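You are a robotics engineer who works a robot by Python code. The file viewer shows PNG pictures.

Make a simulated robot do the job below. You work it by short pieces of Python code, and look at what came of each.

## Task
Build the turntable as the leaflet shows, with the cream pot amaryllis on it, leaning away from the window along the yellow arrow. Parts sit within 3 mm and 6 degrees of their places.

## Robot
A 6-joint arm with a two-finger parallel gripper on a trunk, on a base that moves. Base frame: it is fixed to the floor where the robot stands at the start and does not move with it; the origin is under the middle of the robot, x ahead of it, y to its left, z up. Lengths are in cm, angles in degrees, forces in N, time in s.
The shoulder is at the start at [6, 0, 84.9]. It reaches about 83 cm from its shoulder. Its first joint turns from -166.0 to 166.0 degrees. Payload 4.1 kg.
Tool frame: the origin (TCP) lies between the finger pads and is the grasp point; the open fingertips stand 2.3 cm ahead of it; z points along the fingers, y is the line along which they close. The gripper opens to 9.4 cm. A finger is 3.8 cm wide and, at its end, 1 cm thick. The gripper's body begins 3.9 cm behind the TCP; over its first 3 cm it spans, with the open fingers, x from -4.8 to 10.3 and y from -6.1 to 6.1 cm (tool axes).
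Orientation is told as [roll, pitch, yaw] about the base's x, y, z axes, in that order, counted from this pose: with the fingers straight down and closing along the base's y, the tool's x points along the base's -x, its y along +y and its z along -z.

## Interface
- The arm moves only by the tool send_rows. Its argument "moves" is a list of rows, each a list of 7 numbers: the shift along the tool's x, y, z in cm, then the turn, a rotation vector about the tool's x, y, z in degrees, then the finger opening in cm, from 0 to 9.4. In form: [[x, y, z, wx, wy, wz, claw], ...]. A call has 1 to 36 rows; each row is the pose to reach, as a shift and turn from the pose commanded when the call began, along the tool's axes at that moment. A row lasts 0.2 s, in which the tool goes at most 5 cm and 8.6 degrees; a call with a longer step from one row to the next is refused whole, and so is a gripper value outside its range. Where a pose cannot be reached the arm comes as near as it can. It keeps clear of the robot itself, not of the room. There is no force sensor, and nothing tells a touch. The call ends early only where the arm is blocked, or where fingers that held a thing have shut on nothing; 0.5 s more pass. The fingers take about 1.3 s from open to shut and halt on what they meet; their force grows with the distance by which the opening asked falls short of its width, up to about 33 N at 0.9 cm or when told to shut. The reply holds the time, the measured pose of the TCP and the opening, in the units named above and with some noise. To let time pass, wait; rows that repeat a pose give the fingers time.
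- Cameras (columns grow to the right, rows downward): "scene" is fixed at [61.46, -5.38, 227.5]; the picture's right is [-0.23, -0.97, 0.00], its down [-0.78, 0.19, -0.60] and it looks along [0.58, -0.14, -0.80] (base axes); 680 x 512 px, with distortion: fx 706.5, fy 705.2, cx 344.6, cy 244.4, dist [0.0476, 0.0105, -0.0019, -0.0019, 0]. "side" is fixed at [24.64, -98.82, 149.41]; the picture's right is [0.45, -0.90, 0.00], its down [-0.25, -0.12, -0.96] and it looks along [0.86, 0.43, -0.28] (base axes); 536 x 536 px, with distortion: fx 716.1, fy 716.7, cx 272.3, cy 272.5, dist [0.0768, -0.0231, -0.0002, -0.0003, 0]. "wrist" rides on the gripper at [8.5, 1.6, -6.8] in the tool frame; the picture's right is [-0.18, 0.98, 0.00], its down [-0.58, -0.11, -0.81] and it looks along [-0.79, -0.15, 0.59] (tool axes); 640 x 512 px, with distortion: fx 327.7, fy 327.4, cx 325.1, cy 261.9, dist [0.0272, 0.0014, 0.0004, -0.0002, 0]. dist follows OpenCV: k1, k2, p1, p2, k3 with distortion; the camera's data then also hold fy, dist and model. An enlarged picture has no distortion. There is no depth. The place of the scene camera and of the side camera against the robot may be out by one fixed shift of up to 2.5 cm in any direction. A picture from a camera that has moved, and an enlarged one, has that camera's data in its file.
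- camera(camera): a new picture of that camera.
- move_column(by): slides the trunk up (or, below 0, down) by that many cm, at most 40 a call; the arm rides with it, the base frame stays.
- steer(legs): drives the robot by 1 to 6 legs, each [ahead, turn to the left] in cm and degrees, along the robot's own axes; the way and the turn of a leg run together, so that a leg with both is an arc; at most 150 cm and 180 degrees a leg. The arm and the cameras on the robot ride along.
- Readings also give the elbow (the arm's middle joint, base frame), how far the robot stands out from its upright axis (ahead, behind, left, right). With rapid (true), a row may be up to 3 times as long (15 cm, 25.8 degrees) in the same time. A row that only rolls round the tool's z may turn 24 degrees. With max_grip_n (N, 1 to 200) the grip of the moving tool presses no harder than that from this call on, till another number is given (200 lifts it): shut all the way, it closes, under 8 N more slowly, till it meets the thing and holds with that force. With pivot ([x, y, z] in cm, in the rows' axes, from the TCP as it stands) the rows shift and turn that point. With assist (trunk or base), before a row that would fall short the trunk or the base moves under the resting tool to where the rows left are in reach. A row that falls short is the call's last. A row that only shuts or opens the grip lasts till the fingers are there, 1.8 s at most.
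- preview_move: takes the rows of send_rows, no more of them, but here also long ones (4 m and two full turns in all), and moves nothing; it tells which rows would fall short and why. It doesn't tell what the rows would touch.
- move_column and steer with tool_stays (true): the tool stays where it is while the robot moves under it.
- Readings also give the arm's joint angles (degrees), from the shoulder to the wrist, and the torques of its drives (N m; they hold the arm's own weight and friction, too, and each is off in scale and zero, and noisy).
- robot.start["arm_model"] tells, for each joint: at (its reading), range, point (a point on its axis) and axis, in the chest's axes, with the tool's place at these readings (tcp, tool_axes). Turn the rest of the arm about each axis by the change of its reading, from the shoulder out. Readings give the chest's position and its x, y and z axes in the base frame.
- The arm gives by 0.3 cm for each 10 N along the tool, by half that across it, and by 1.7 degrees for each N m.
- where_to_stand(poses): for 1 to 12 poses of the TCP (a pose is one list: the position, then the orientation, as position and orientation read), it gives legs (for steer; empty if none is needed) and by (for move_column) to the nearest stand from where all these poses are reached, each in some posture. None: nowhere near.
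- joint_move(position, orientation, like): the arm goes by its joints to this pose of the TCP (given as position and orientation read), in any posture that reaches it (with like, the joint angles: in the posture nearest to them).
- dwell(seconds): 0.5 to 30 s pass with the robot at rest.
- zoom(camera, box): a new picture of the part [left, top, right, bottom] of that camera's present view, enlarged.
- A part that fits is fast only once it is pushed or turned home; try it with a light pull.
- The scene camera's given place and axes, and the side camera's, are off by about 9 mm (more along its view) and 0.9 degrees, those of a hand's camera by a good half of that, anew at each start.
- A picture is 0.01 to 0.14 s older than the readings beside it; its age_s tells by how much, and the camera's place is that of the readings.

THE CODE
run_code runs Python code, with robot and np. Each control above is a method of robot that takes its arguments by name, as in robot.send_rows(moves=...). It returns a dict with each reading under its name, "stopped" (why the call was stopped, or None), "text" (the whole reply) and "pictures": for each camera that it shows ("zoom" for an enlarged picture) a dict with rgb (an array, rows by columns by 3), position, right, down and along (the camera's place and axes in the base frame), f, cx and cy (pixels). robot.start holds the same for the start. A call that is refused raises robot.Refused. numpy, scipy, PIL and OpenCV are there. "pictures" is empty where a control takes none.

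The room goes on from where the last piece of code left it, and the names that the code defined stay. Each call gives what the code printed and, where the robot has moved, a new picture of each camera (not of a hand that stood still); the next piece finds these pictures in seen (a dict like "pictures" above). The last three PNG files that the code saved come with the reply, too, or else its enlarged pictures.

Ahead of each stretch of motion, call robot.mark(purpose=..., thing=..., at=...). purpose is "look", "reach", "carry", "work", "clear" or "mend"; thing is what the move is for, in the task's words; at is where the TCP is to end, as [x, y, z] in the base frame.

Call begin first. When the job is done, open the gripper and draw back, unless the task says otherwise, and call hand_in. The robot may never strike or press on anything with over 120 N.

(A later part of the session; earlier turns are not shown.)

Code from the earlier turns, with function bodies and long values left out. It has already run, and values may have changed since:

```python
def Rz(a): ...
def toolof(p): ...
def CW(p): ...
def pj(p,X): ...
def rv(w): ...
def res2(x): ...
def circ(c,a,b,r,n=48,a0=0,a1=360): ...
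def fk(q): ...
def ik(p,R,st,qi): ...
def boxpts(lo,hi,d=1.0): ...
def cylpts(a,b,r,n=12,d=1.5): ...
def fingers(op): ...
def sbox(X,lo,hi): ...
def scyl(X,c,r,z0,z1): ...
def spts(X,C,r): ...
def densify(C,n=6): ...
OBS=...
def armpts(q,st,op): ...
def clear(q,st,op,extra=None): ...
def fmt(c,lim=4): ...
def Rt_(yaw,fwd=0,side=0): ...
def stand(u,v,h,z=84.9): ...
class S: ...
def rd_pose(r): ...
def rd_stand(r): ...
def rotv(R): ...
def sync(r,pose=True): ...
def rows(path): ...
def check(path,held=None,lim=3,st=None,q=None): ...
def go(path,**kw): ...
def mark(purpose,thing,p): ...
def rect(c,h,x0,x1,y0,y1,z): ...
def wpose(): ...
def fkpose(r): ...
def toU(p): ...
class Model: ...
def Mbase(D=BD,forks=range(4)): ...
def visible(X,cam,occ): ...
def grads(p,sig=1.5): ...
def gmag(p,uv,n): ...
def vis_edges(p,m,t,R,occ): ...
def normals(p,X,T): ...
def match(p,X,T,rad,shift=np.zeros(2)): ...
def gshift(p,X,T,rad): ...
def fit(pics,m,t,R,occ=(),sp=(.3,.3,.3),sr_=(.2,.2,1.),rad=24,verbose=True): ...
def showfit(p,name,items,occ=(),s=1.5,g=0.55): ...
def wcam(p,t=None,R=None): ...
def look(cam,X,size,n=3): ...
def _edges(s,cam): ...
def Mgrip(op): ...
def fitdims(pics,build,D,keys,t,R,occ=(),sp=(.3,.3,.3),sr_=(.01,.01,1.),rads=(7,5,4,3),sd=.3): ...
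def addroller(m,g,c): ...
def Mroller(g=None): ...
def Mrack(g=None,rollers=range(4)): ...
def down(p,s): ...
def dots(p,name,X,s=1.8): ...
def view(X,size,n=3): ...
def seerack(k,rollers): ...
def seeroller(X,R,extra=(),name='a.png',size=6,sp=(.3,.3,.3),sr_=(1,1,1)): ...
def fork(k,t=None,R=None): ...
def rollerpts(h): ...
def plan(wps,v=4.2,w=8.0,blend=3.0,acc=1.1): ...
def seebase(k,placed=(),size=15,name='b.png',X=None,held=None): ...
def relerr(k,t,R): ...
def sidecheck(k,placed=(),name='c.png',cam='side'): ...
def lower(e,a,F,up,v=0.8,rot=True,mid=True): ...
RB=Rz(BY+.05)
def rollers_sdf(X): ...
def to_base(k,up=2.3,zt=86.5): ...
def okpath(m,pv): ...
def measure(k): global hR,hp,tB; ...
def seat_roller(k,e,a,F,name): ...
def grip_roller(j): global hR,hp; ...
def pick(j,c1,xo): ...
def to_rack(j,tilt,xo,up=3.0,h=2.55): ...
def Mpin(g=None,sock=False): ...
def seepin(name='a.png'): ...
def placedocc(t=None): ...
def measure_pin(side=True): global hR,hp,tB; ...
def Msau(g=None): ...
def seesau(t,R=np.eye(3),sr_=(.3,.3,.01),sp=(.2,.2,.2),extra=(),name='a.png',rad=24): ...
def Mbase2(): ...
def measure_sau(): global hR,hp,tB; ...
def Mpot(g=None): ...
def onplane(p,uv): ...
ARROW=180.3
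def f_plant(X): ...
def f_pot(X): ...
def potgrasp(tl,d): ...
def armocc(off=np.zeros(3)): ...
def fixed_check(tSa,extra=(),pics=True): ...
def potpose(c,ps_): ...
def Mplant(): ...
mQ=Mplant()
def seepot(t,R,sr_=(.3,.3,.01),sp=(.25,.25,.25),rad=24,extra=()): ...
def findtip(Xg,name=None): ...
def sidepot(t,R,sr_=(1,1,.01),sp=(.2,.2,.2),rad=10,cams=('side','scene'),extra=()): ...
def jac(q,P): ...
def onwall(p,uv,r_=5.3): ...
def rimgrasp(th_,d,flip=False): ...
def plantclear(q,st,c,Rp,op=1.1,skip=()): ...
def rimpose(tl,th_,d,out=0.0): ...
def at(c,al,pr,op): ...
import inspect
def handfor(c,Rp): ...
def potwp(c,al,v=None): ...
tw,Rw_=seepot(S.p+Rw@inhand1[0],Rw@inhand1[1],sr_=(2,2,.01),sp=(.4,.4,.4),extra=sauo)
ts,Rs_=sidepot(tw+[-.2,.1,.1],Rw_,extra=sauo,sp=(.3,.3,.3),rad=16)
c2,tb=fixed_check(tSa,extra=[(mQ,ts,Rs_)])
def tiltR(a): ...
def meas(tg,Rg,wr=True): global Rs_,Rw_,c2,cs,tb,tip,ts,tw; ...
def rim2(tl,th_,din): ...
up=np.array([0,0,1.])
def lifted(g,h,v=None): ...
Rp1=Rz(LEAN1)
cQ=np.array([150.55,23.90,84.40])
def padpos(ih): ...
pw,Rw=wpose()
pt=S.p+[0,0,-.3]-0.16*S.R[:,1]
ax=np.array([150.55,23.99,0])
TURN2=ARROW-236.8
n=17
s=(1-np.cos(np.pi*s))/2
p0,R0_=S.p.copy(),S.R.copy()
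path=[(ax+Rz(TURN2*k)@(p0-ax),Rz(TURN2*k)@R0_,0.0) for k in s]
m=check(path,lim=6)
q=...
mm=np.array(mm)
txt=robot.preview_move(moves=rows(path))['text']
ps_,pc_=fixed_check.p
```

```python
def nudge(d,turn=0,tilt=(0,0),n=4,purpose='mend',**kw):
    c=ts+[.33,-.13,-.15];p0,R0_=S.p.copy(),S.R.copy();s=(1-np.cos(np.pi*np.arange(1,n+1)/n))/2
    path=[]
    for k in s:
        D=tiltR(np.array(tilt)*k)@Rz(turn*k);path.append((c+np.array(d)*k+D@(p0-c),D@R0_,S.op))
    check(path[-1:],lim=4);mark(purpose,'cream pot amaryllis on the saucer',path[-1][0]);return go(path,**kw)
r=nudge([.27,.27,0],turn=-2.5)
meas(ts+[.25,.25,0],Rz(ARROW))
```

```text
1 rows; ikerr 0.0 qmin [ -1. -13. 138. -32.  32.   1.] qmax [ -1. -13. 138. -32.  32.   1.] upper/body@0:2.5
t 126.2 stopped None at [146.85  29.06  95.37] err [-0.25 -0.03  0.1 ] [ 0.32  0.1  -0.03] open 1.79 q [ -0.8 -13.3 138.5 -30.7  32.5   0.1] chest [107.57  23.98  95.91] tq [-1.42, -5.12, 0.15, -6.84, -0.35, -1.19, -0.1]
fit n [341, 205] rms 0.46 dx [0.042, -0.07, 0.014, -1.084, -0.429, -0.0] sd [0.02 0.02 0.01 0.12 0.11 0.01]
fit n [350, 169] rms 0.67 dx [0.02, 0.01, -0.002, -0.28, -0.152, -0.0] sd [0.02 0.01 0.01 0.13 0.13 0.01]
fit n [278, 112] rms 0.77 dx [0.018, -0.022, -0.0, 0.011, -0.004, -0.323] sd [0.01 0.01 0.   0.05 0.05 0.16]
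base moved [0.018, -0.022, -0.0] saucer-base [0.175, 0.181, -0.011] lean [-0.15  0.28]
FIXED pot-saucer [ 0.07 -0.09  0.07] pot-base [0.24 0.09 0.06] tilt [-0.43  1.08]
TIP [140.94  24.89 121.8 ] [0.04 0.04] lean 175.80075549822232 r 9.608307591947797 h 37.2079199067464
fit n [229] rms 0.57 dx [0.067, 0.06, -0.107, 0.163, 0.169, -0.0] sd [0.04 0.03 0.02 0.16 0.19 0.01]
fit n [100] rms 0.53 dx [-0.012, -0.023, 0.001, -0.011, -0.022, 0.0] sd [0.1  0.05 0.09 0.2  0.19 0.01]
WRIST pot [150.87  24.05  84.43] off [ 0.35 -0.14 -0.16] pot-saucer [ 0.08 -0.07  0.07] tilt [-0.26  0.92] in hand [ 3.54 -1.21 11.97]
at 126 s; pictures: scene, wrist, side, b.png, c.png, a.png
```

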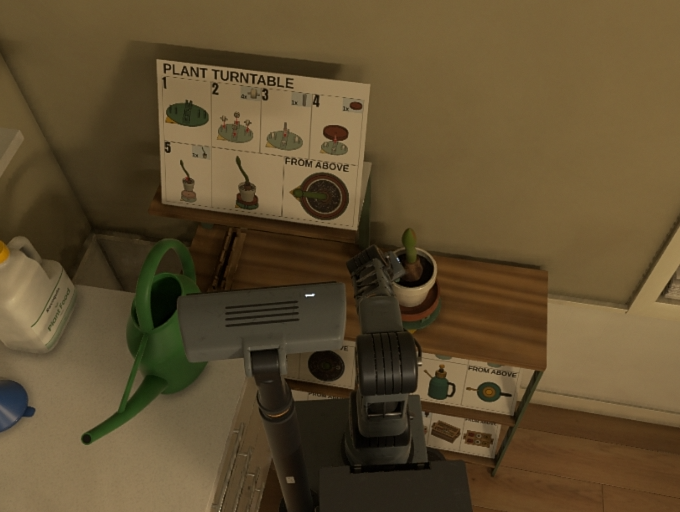

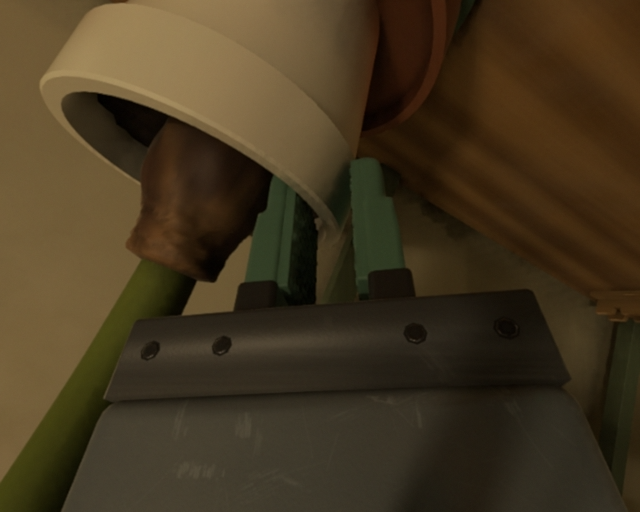

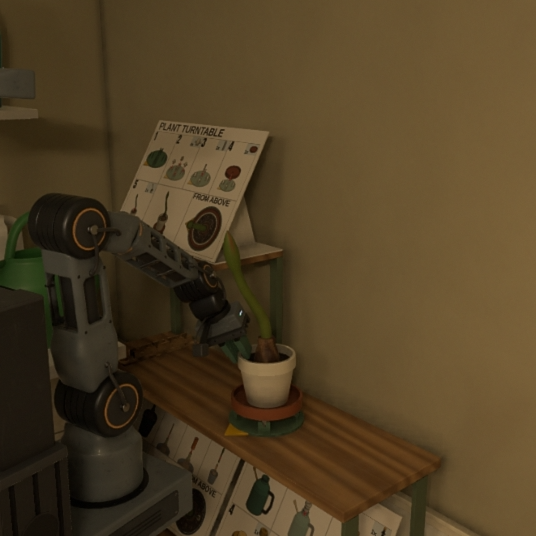

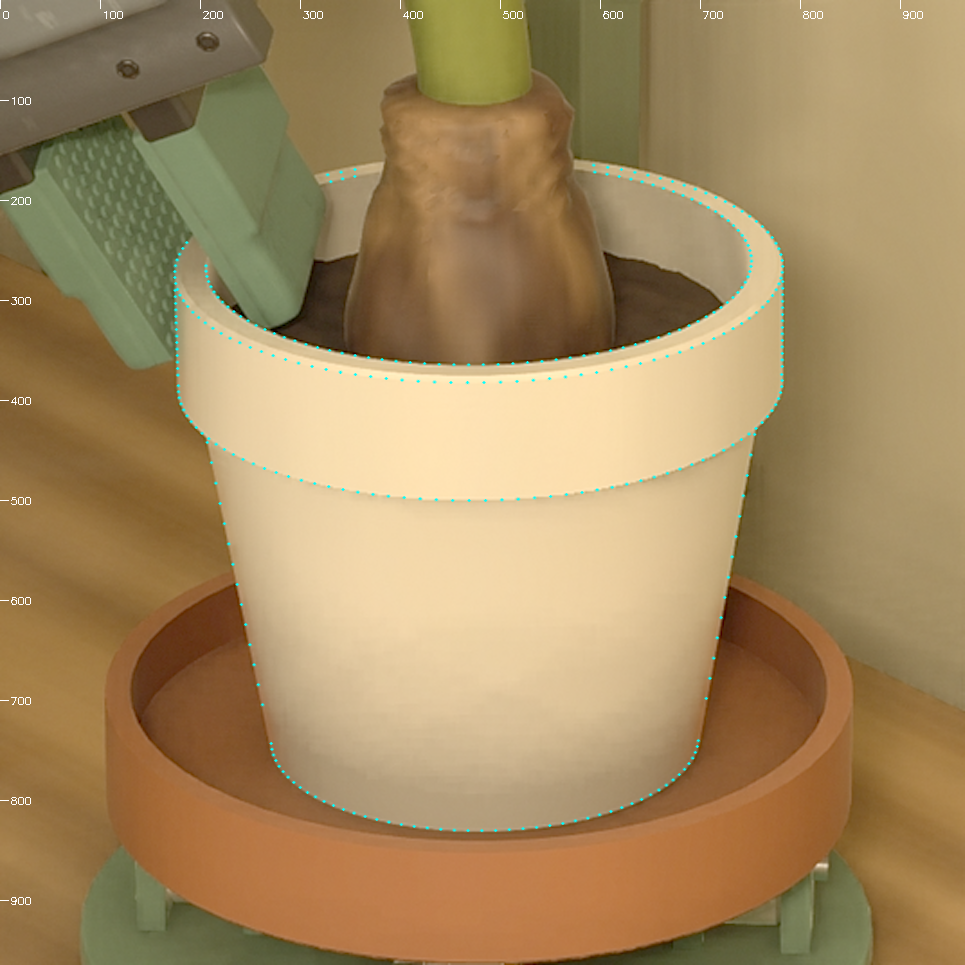

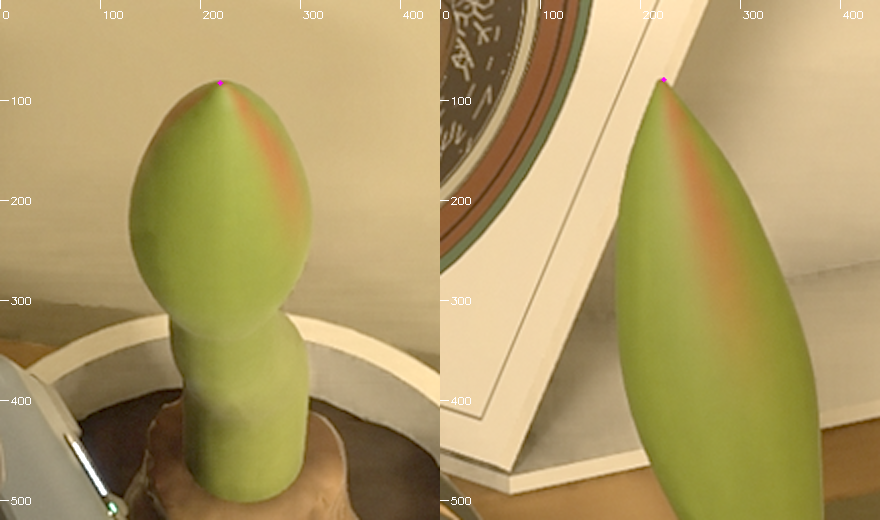

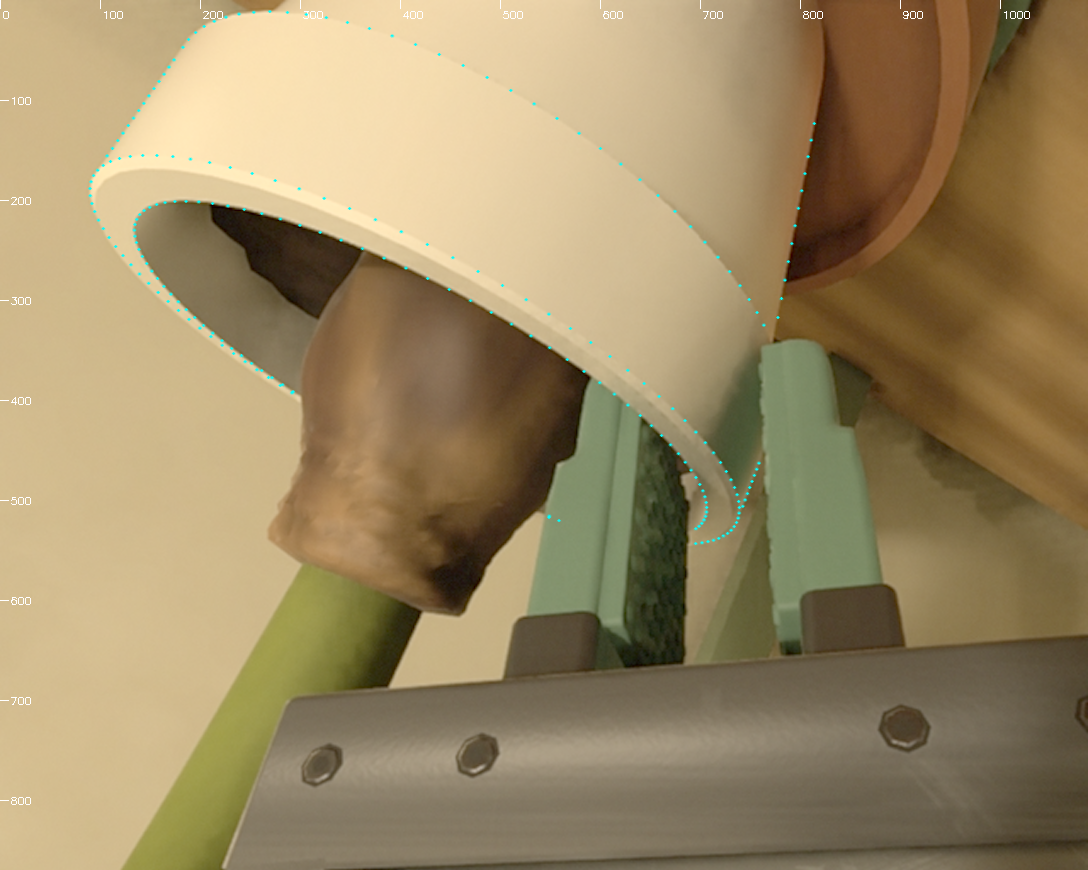

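```python
r=nudge([-.21,-.16,-.05],tilt=(.25,-1.0))
meas(ts+[-.2,-.15,-.05],Rz(ARROW))
```

```text
1 rows; ikerr 0.0 qmin [  0. -14. 139. -29.  32.  -2.] qmax [  0. -14. 139. -29.  32.  -2.] upper/body@0:3.0
t 127.1 stopped None at [146.87  28.89  95.4 ] err [-0.07  0.16  0.07] [ 0.36 -0.18  0.1 ] open 1.79 q [  0.3 -13.7 138.7 -28.4  31.9  -2.5] chest [107.59  24.01  95.9 ] tq [0.24, -4.64, 0.19, -5.77, -0.3, -0.08, -0.07]
fit n [338, 202] rms 0.42 dx [0.183, 0.126, -0.009, -0.088, -0.363, 0.0] sd [0.02 0.02 0.01 0.12 0.11 0.01]
fit n [349, 173] rms 0.69 dx [-0.017, -0.01, -0.004, -0.097, -0.248, -0.0] sd [0.02 0.01 0.01 0.13 0.13 0.01]
fit n [274, 114] rms 0.75 dx [0.016, -0.021, -0.001, 0.012, -0.006, -0.29] sd [0.01 0.02 0.   0.05 0.05 0.16]
base moved [0.016, -0.021, -0.001] saucer-base [0.161, 0.17, -0.015] lean [-0.25  0.1 ]
FIXED pot-saucer [ 0.07 -0.11  0.01] pot-base [ 0.23  0.06 -0.  ] tilt [-0.36  0.09]
TIP [140.97  24.21 121.77] [0.03 0.03] lean 179.7157363031651 r 9.5374592229803 h 37.2442587045618
fit n [229] rms 0.59 dx [-0.091, -0.062, -0.105, 0.235, 0.247, 0.0] sd [0.04 0.03 0.02 0.16 0.19 0.01]
fit n [102] rms 0.54 dx [0.012, -0.02, 0.007, 0.006, -0.022, -0.0] sd [0.1  0.05 0.09 0.2  0.19 0.01]
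WRIST pot [150.69  23.9   84.37] off [ 0.19 -0.26 -0.15] pot-saucer [ 0.06 -0.09  0.  ] tilt [-0.12 -0.15] in hand [ 3.52 -1.18 11.99]
at 127 s; pictures: scene, wrist, side, b.png, c.png, a.png
```

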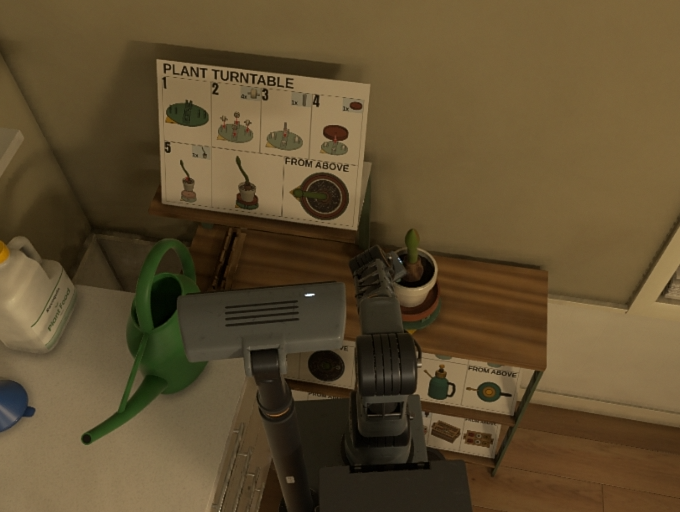

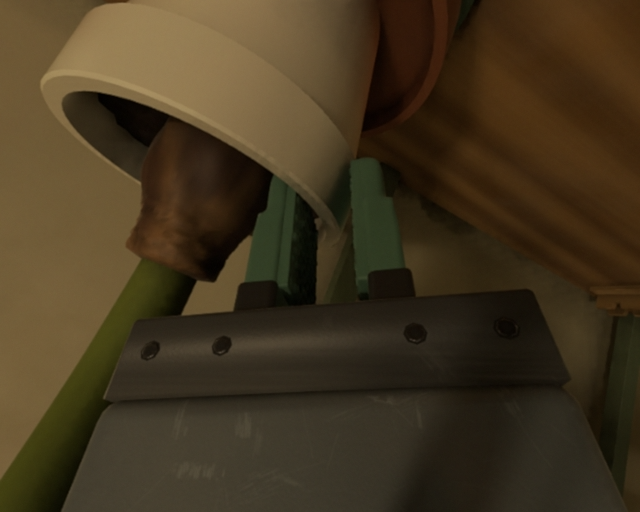

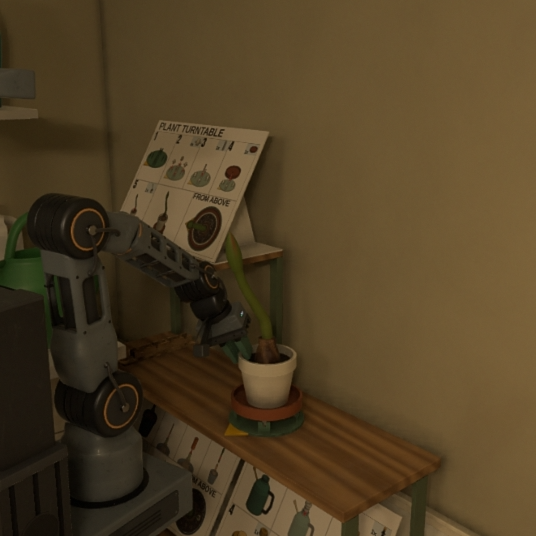

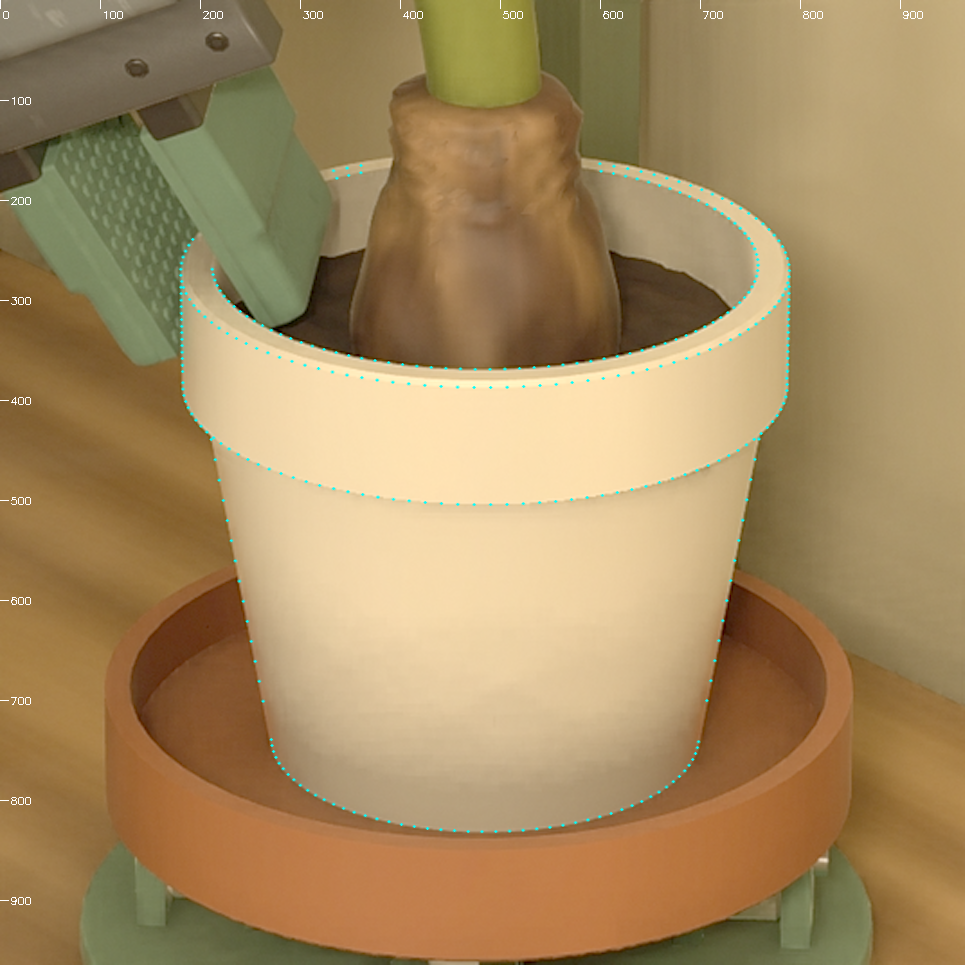

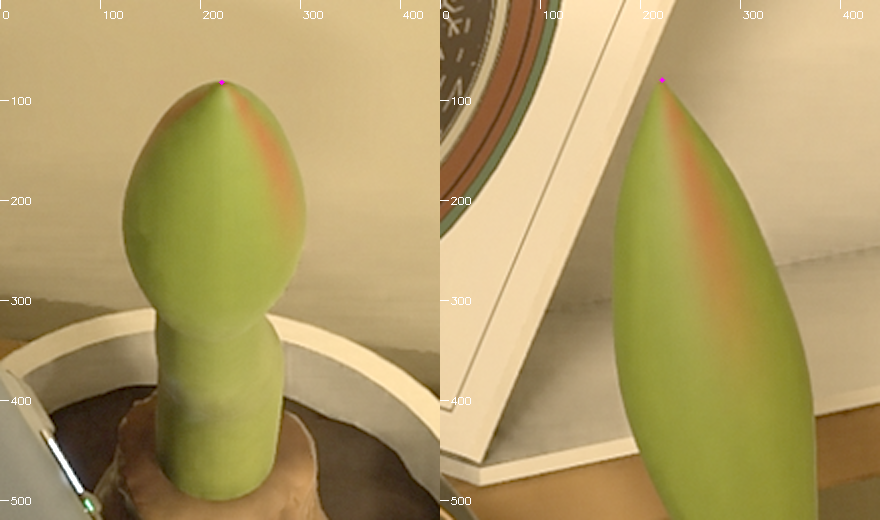

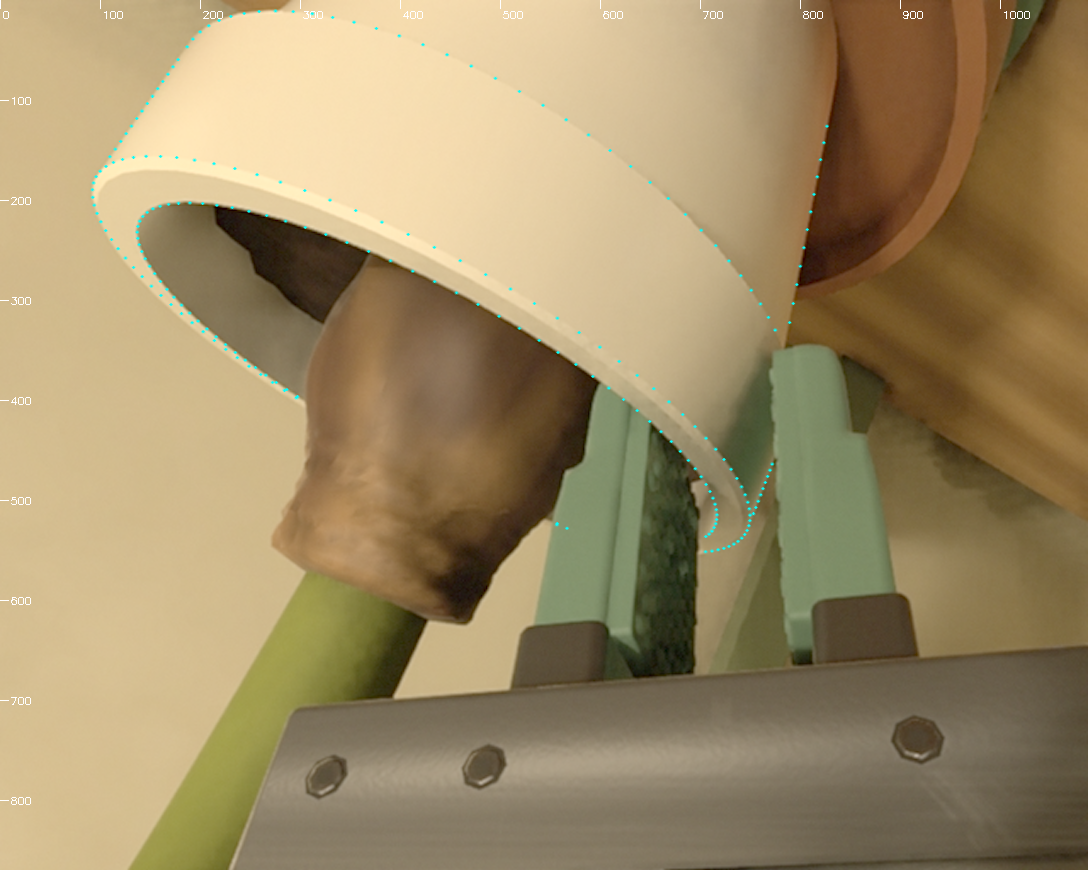

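```python
r=nudge([-.21,-.16,0])
meas(ts+[-.15,-.1,0],Rz(ARROW))
```

```text
1 rows; ikerr 0.0 qmin [  1. -14. 139. -29.  32.  -2.] qmax [  1. -14. 139. -29.  32.  -2.] upper/body@0:3.2
t 127.9 stopped None at [146.56  28.77  95.4 ] err [-0.17  0.2   0.07] [ 0.36 -0.18  0.1 ] open 1.79 q [  0.5 -14.3 139.2 -28.3  31.8  -2.8] chest [107.58  24.    95.9 ] tq [0.31, -4.54, 0.11, -5.44, -0.14, -0.04, -0.09]
fit n [341, 203] rms 0.43 dx [-0.025, -0.067, 0.038, -0.226, -0.694, 0.0] sd [0.02 0.02 0.01 0.12 0.11 0.01]
fit n [349, 172] rms 0.66 dx [-0.164, -0.157, 0.006, -0.091, -0.318, 0.0] sd [0.02 0.01 0.01 0.13 0.13 0.01]
fit n [252, 97] rms 0.79 dx [0.016, -0.021, -0.001, 0.011, -0.006, -0.289] sd [0.02 0.02 0.   0.05 0.05 0.17]
base moved [0.016, -0.021, -0.001] saucer-base [-0.004, 0.013, -0.009] lean [-0.32  0.09]
FIXED pot-saucer [ 0.06 -0.12  0.04] pot-base [ 0.05 -0.1   0.03] tilt [-0.69  0.23]
TIP [140.57  24.09 121.76] [0.02 0.02] lean 179.4276810138569 r 9.760180608886591 h 37.193791732816976
fit n [229] rms 0.57 dx [-0.052, -0.064, -0.092, 0.193, 0.126, 0.0] sd [0.04 0.03 0.02 0.16 0.19 0.01]
fit n [100] rms 0.58 dx [-0.003, -0.041, 0.005, 0.005, -0.02, -0.0] sd [0.1  0.05 0.09 0.2  0.19 0.01]
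WRIST pot [150.56  23.73  84.42] off [ 0.23 -0.26 -0.14] pot-saucer [ 0.06 -0.07  0.04] tilt [-0.57  0.03] in hand [ 3.47 -1.24 11.98]
at 128 s; pictures: scene, wrist, side, b.png, c.png, a.png
```

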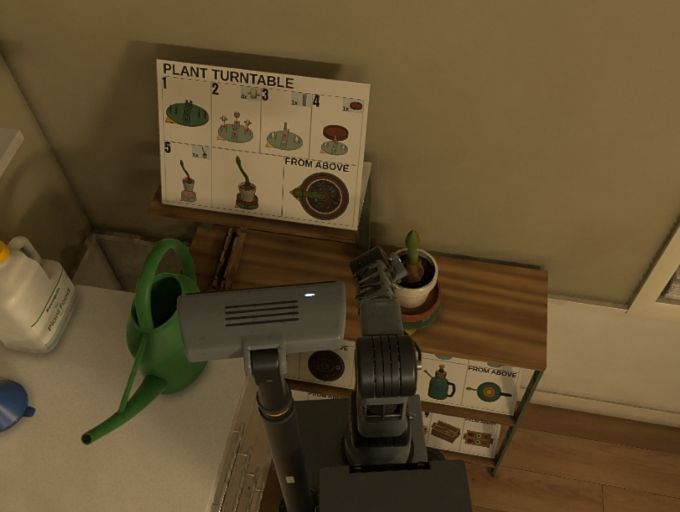

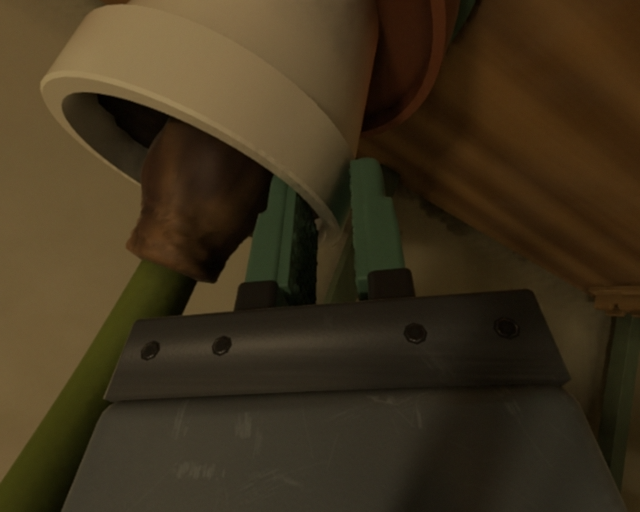

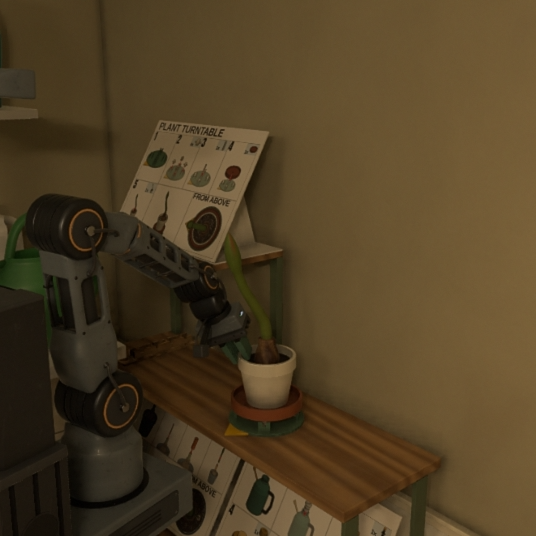

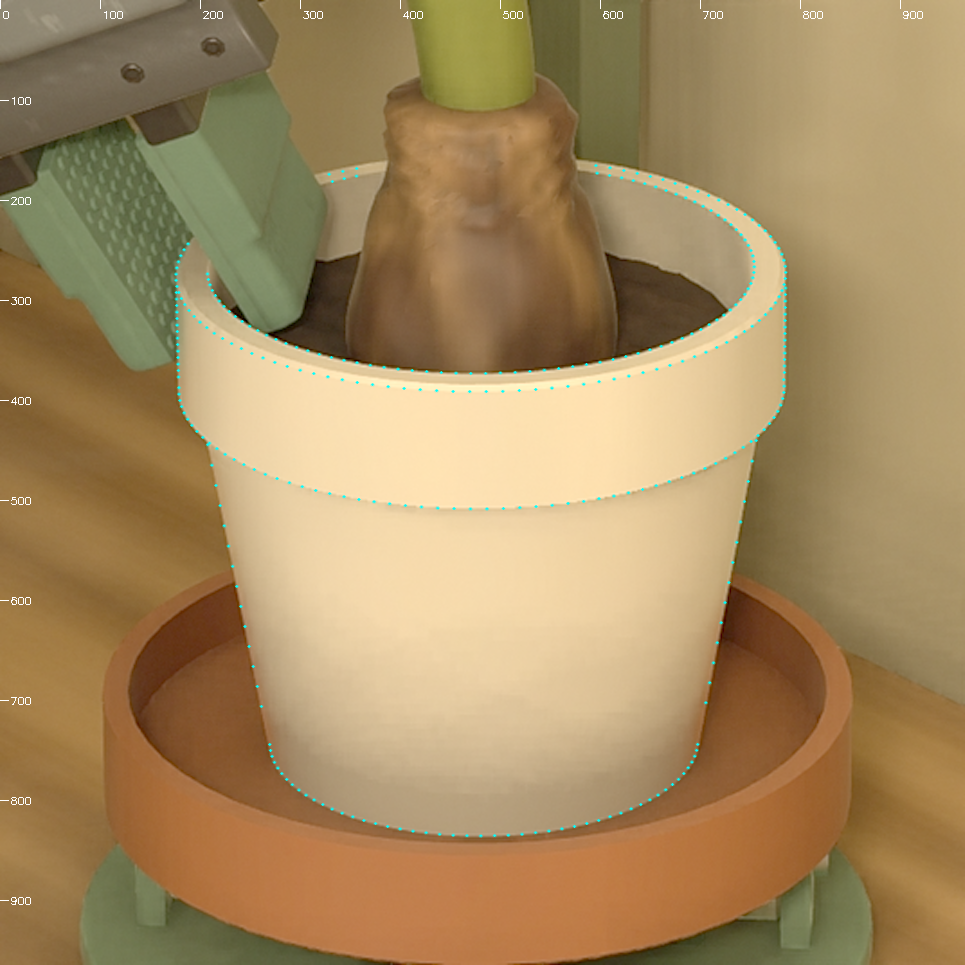

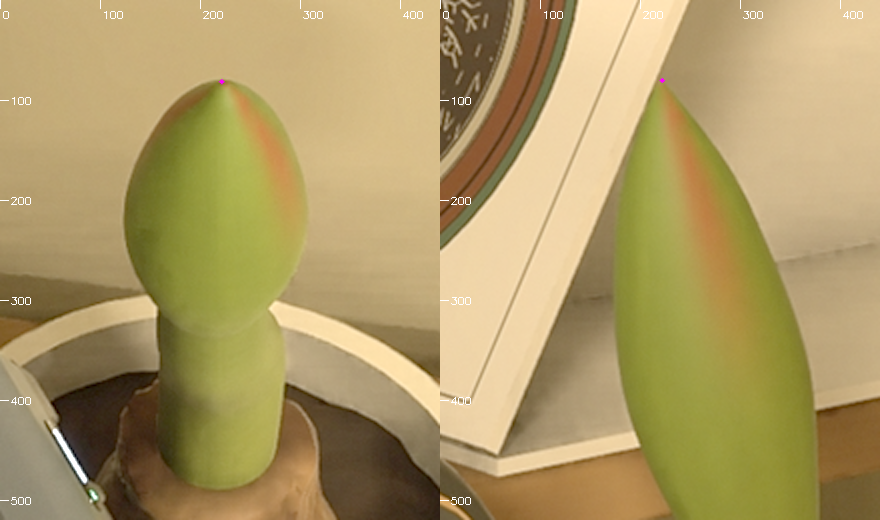

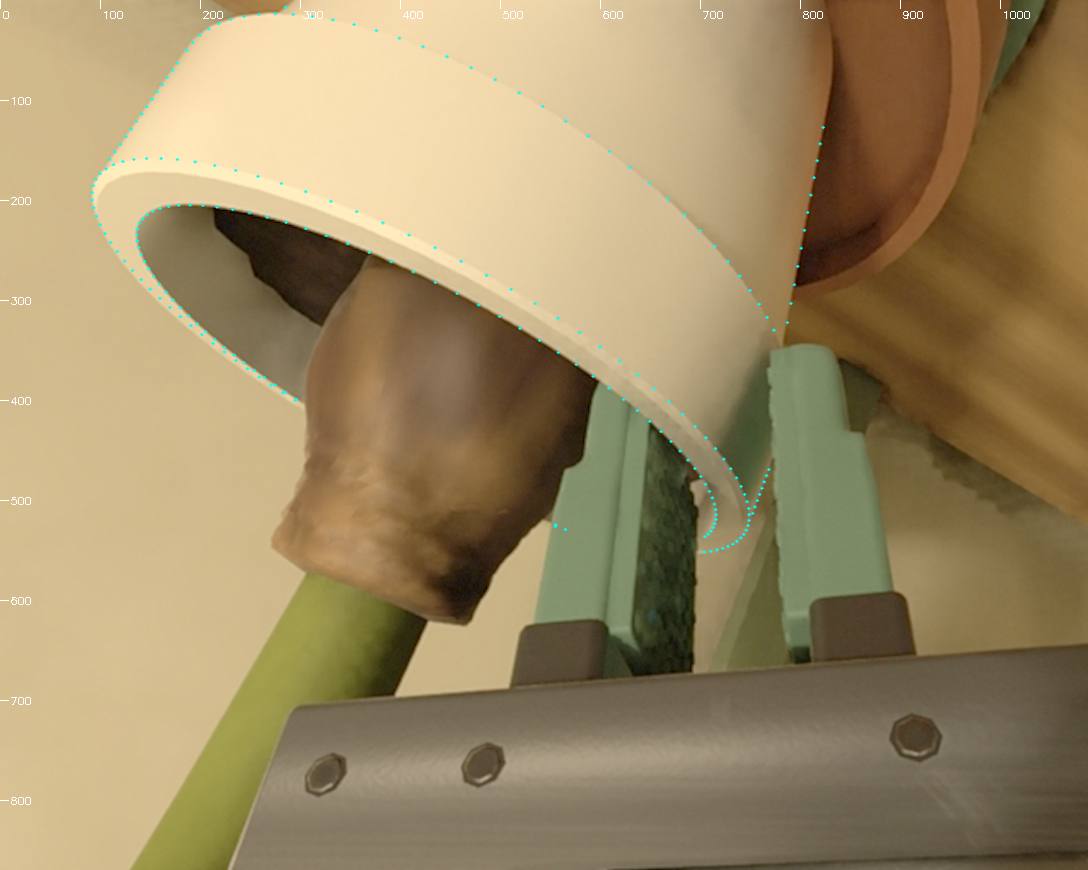

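```python
mark('clear','cream pot amaryllis',S.p); r=go([(S.p,S.R,2.7)])
meas(ts,Rz(ARROW))
pw,Rw=wpose();print(padpos((Rw.T@(tw-S.p),Rw.T@Rw_)))
```

```text
t 129.0 stopped None at [146.48  28.6   95.4 ] err [-0.25  0.02  0.07] [ 0.29 -0.1   0.1 ] open 2.65 q [  0.7 -14.3 139.4 -28.3  31.6  -3.1] chest [107.59  24.    95.9 ] tq [-0.48, -5.08, -0.01, -6.76, -0.24, -0.4, 0.02]
fit n [344, 204] rms 0.46 dx [-0.042, -0.037, -0.035, 0.026, -0.179, 0.0] sd [0.02 0.02 0.01 0.12 0.11 0.01]
fit n [349, 173] rms 0.67 dx [-0.045, -0.031, -0.006, 0.007, -0.136, 0.0] sd [0.02 0.01 0.01 0.13 0.13 0.01]
fit n [248, 93] rms 0.77 dx [0.014, -0.016, -0.0, 0.009, -0.008, -0.261] sd [0.02 0.02 0.   0.05 0.05 0.17]
base moved [0.014, -0.016, -0.0] saucer-base [-0.047, -0.023, -0.015] lean [-0.14 -0.01]
FIXED pot-saucer [ 0.06 -0.12  0.01] pot-base [ 0.01 -0.14 -0.  ] tilt [-0.18 -0.03]
TIP [140.84  23.88 121.81] [0.03 0.03] lean 180.44597148684787 r 9.452747215913623 h 37.27888900076465
fit n [261] rms 0.61 dx [0.019, 0.083, -0.002, 0.142, 0.163, 0.0] sd [0.03 0.02 0.02 0.14 0.17 0.01]
fit n [103] rms 0.41 dx [0.009, -0.034, 0.004, 0.003, -0.011, -0.0] sd [0.1  0.05 0.09 0.2  0.19 0.01]
WRIST pot [150.59  23.84  84.48] off [ 0.3  -0.12 -0.05] pot-saucer [ 0.05 -0.09  0.01] tilt [-0.02 -0.17] in hand [ 3.35 -1.19 11.93]
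(array([-0.85,  0.9 ]), np.float64(0.024999999999999467), np.float64(1.7400000000000224))
at 129 s; pictures: scene, wrist, side, b.png, c.png, a.png
```

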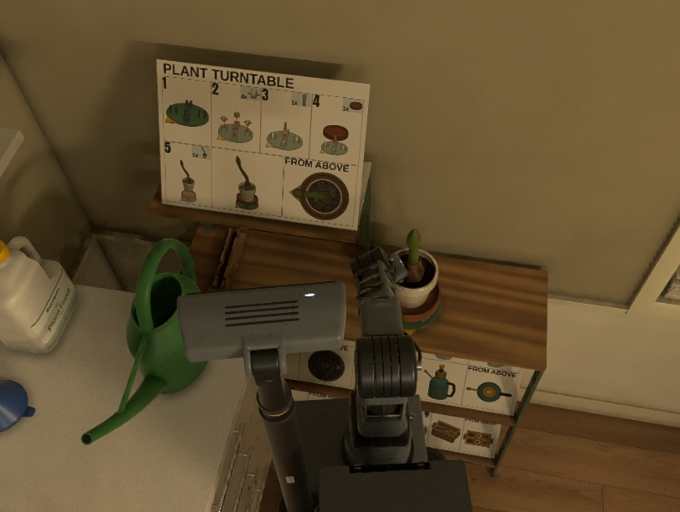

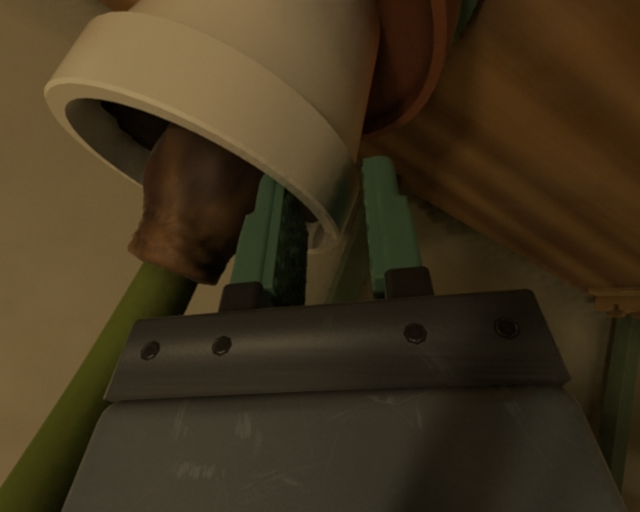

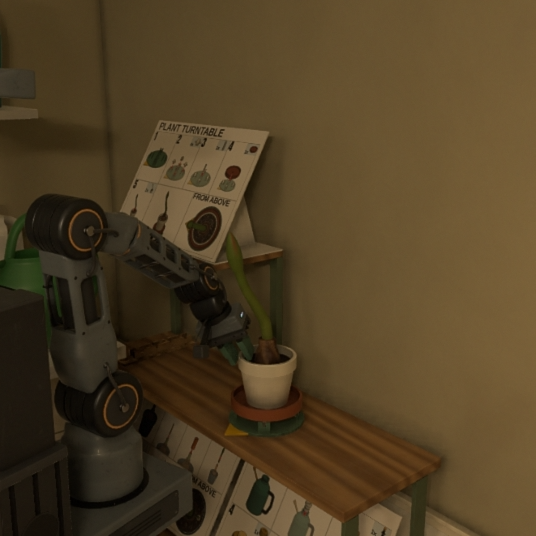

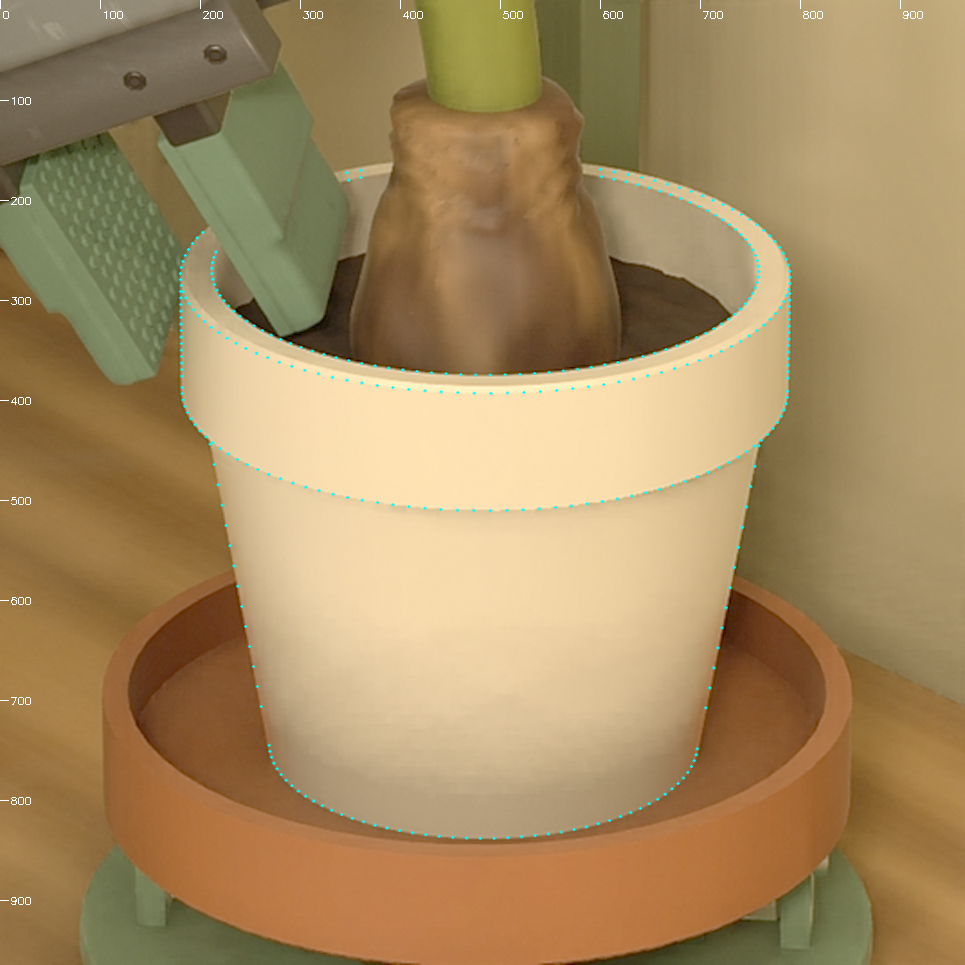

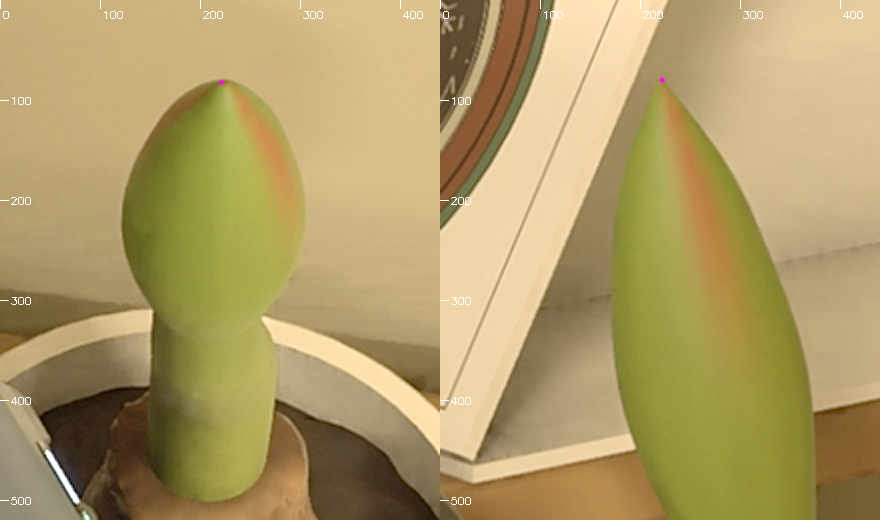

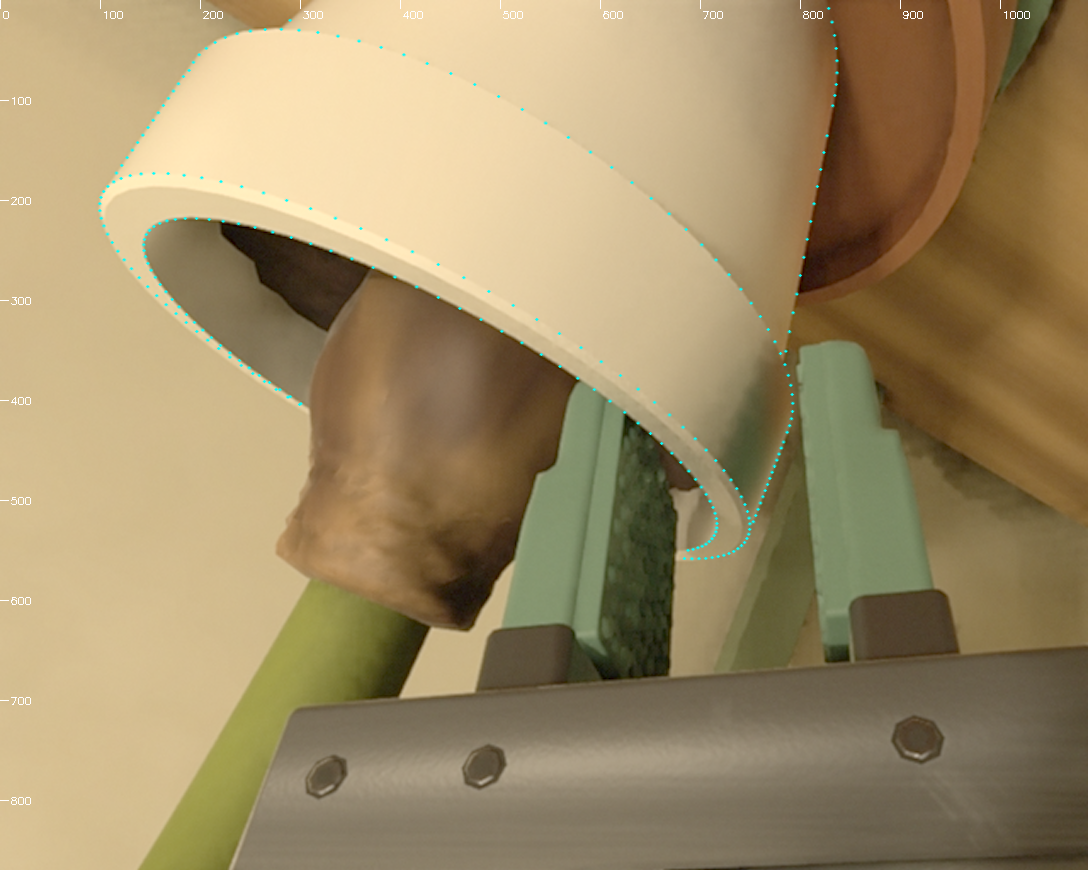

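```python
cF=tw.copy();RpF=Rz(180.4)
OBS['plant']=lambda X:f_plant((X-cF)@RpF);OBS['pot']=lambda X:f_pot((X-cF)@RpF)
d1=up-S.R[:,2];d1/=d1[2]
print(S.R,d1)
for end,Re in (([135,37,101],Rz(124)@rim2(12,8,1.5)[1]),([134,38,101],Rz(110)@rim2(5,8,1.5)[1]),([133,37,100],Rt_(20,0,0))):
    wps=[(S.p+2.5*d1,S.R,2.7,1.0),(S.p+[-5,2.6,3.6],Rz(124)@rim2(15,15,1.5)[1],2.9,2.0),(np.array(end,float),Re,5.0)]
    path=plan(wps,v=3,w=7,blend=[(.6,.8),(2,2)],acc=0.7)
    check(path,lim=6)
    q=S.q;mm=[]
    for p,R,o in path:
        q,e=ik(p,R,S.st,q);c=clear(q,S.st,o);pc=plantclear(q,S.st,cF,RpF,o);mm.append([c['pot'][0],c['plant'][0],pc['fore'],c['upper'][0],c['leaflet'][0]])
    print(np.array(mm).T.round(1));print(robot.preview_move(moves=rows(path))['text'])
```

```text
[[-0.72 -0.5   0.48]
 [-0.63  0.76 -0.15]
 [-0.29 -0.41 -0.87]] [-0.25  0.08  1.  ]
12 rows; ikerr 0.0 qmin [-20. -30. 137. -28.  33. -11.] qmax [  0. -15. 139.  -9.  61.   3.] upper/body@6:2.5 leaflet/body@6:4.6 plant/fing@0:0.5 pot/fing@0:0.5
[[ 0.5  0.6  0.7  1.3  1.8  3.   4.8  7.1  9.  10.3 11.1 11.4]
 [ 0.5  0.9  1.3  2.1  3.2  4.3  5.6  7.5  9.1 10.3 11.  11.2]
 [ 3.6  3.6  3.6  3.7  4.   4.4  5.6  7.5  9.1 10.3 11.  11.2]
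 [ 3.1  3.   3.   3.   3.   2.8  2.5  2.7  3.1  3.8  4.4  4.5]
 [ 5.   4.8  4.7  4.7  4.9  4.7  4.6  4.9  5.8  6.6  7.2  7.3]]
every row is in reach
12 rows; ikerr 0.0 qmin [-24. -25. 133. -28.  33. -10.] qmax [  0. -15. 139. -10.  69.  21.] upper/body@6:2.3 leaflet/body@6:4.5 plant/fing@0:0.5 pot/fing@0:0.5
[[ 0.5  0.7  0.8  1.3  2.   3.4  5.4  7.7  9.8 11.2 12.2 12.5]
 [ 0.5  0.9  1.4  2.3  3.4  4.6  6.4  8.7 10.4 11.5 12.2 12.4]
 [ 3.6  3.6  3.6  3.7  4.   4.7  6.4  8.7 10.5 11.7 12.4 12.7]
 [ 3.1  3.   3.   3.   3.   2.7  2.3  2.5  3.2  4.1  4.7  4.9]
 [ 5.   4.8  4.7  4.7  4.9  4.7  4.5  4.9  5.9  6.8  7.3  7.5]]
every row is in reach
12 rows; ikerr 0.0 qmin [-17. -26. 135. -28.  33. -10.] qmax [  0. -15. 139.   0.  70.  11.] upper/body@6:2.6 leaflet/body@2:4.7 plant/fing@0:0.5 pot/fing@0:0.5
[[ 0.5  0.7  0.9  1.3  2.   3.4  5.3  7.4  9.5 11.1 12.1 12.4]
 [ 0.5  0.9  1.4  2.3  3.5  4.6  5.9  7.4  8.7  9.6 10.1 10.3]
 [ 3.6  3.6  3.6  3.8  4.   4.6  5.9  7.4  8.7  9.6 10.1 10.3]
 [ 3.1  3.   3.   3.   3.   2.7  2.6  3.   3.7  4.3  4.8  5. ]
 [ 5.   4.8  4.7  4.7  4.9  4.7  4.8  5.4  6.3  7.1  7.6  7.8]]
every row is in reach
at 129 s; pictures: scene, wrist, side
```

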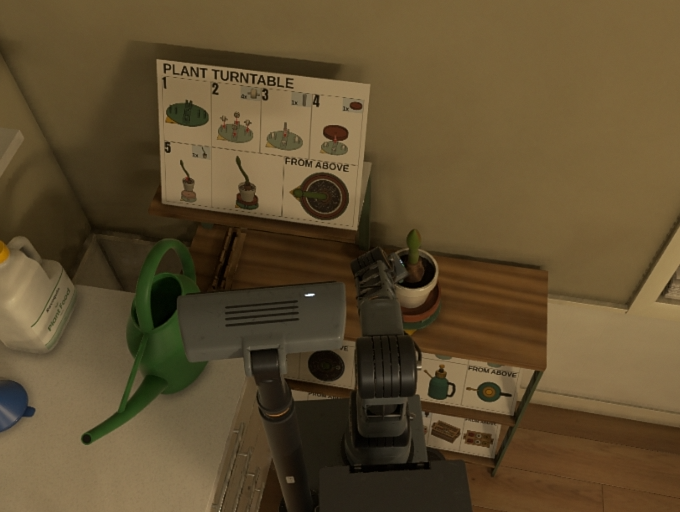

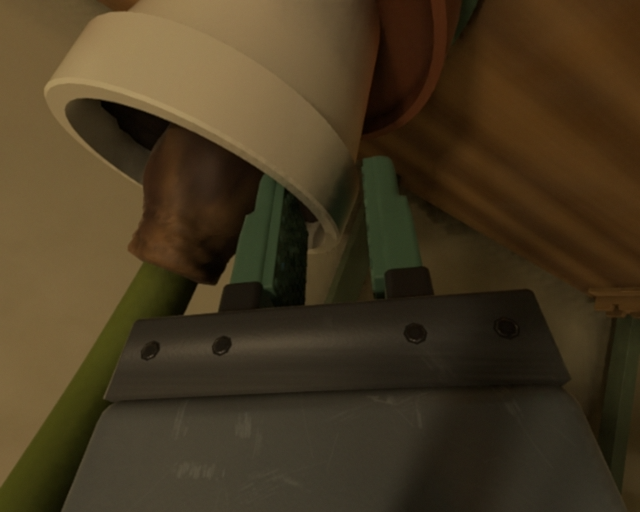

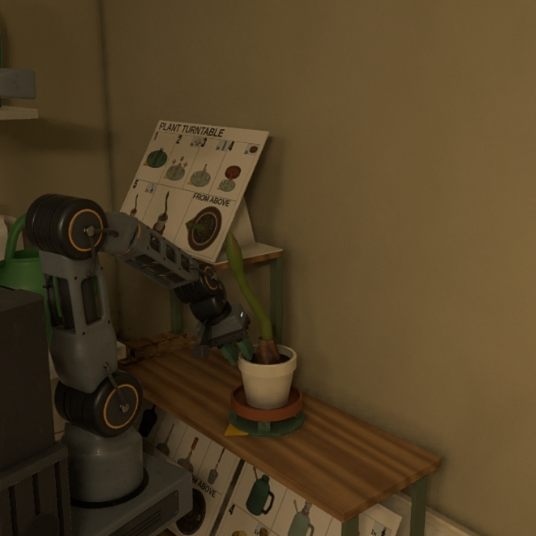

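```python
wps=[(S.p+2.5*d1,S.R,2.7,1.0),(S.p+[-5.5,2.2,3.3],Rz(124)@rim2(15,15,1.5)[1],2.9,2.0),(np.array([132.5,38.5,100.5]),Rz(118)@rim2(8,8,1.5)[1],8.0)]
path=plan(wps,v=3,w=7,blend=[(.6,.8),(2,2)],acc=0.7)
m=check(path,lim=12)
q=S.q;mm=[]
for p,R,o in path:
    q,e=ik(p,R,S.st,q);c=clear(q,S.st,o);pc=plantclear(q,S.st,cF,RpF,o);mm.append([c['pot'][0],c['plant'][0],pc['fore'],c['upper'][0],c['leaflet'][0]])
mm=np.array(mm);print(mm.T.round(1));txt=robot.preview_move(moves=rows(path))['text'];print(txt)
assert 'every row' in txt and mm[:,0].min()>.4 and mm[:,2].min()>3 and mm[:,3].min()>2.6
mark('clear','cream pot amaryllis',path[-1][0]); r=go(path,max_grip_n=200)
meas(ts,Rz(ARROW),wr=False)
showfit(fixed_check.p[1],'a.png',[(Msau(),c2,np.eye(3)),(mQ,ts,Rs_)],[],1.6)
```

```text
13 rows; ikerr 0.0 qmin [-28. -29. 137. -28.  33. -11.] qmax [  0. -15. 139. -11.  66.  17.] upper/body@2:3.0 leaflet/body@2:4.7 base/fing@0:11.3 rollers/fing@0:8.9 saucer/fing@0:6.3 plant/fing@0:0.5 pot/fing@0:0.5
[[ 0.5  0.6  0.8  1.3  1.7  2.8  4.4  6.4  8.5 10.2 11.5 12.2 12.5]
 [ 0.5  0.9  1.3  2.1  3.1  4.2  5.5  7.8 10.1 11.8 12.9 13.6 13.8]
 [ 3.6  3.6  3.6  3.7  3.9  4.3  5.5  7.8 10.1 11.8 13.1 13.8 14. ]
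 [ 3.1  3.   3.   3.   3.2  3.3  3.2  3.2  3.9  5.   5.9  6.5  6.7]
 [ 5.   4.8  4.7  4.8  5.2  5.2  5.3  5.5  6.6  7.8  8.7  9.2  9.4]]
every row is in reach
t 132.3 stopped None at [132.29  38.43 100.56] err [-0.21 -0.07  0.06] [0.06 0.06 0.19] open 8.12 q [-28.  -29.2 137.2 -10.4  66.3  16.7] chest [107.59  24.    95.9 ] tq [-0.58, -1.21, 0.16, -6.7, -0.25, -0.21, -0.01]
fit n [373, 364] rms 0.46 dx [0.006, 0.022, -0.002, 0.103, -0.152, 0.0] sd [0.02 0.02 0.01 0.1  0.1  0.01]
fit n [349, 321] rms 0.66 dx [-0.002, -0.006, 0.002, -0.007, -0.135, 0.0] sd [0.01 0.01 0.01 0.12 0.12 0.01]
fit n [247, 139] rms 0.8 dx [-0.002, 0.015, -0.001, 0.006, -0.014, 0.011] sd [0.01 0.01 0.   0.05 0.05 0.16]
base moved [-0.002, 0.015, -0.001] saucer-base [-0.033, -0.061, -0.013] lean [-0.14  0.01]
FIXED pot-saucer [ 0.07 -0.09  0.01] pot-base [ 0.04 -0.15 -0.  ] tilt [-0.15 -0.1 ]
TIP [140.84  23.87 121.81] [0.02 0.02] lean 180.6458169109489 r 9.452427909955276 h 37.279915237840925
at 132 s; pictures: scene, wrist, side, b.png, c.png, a.png
```

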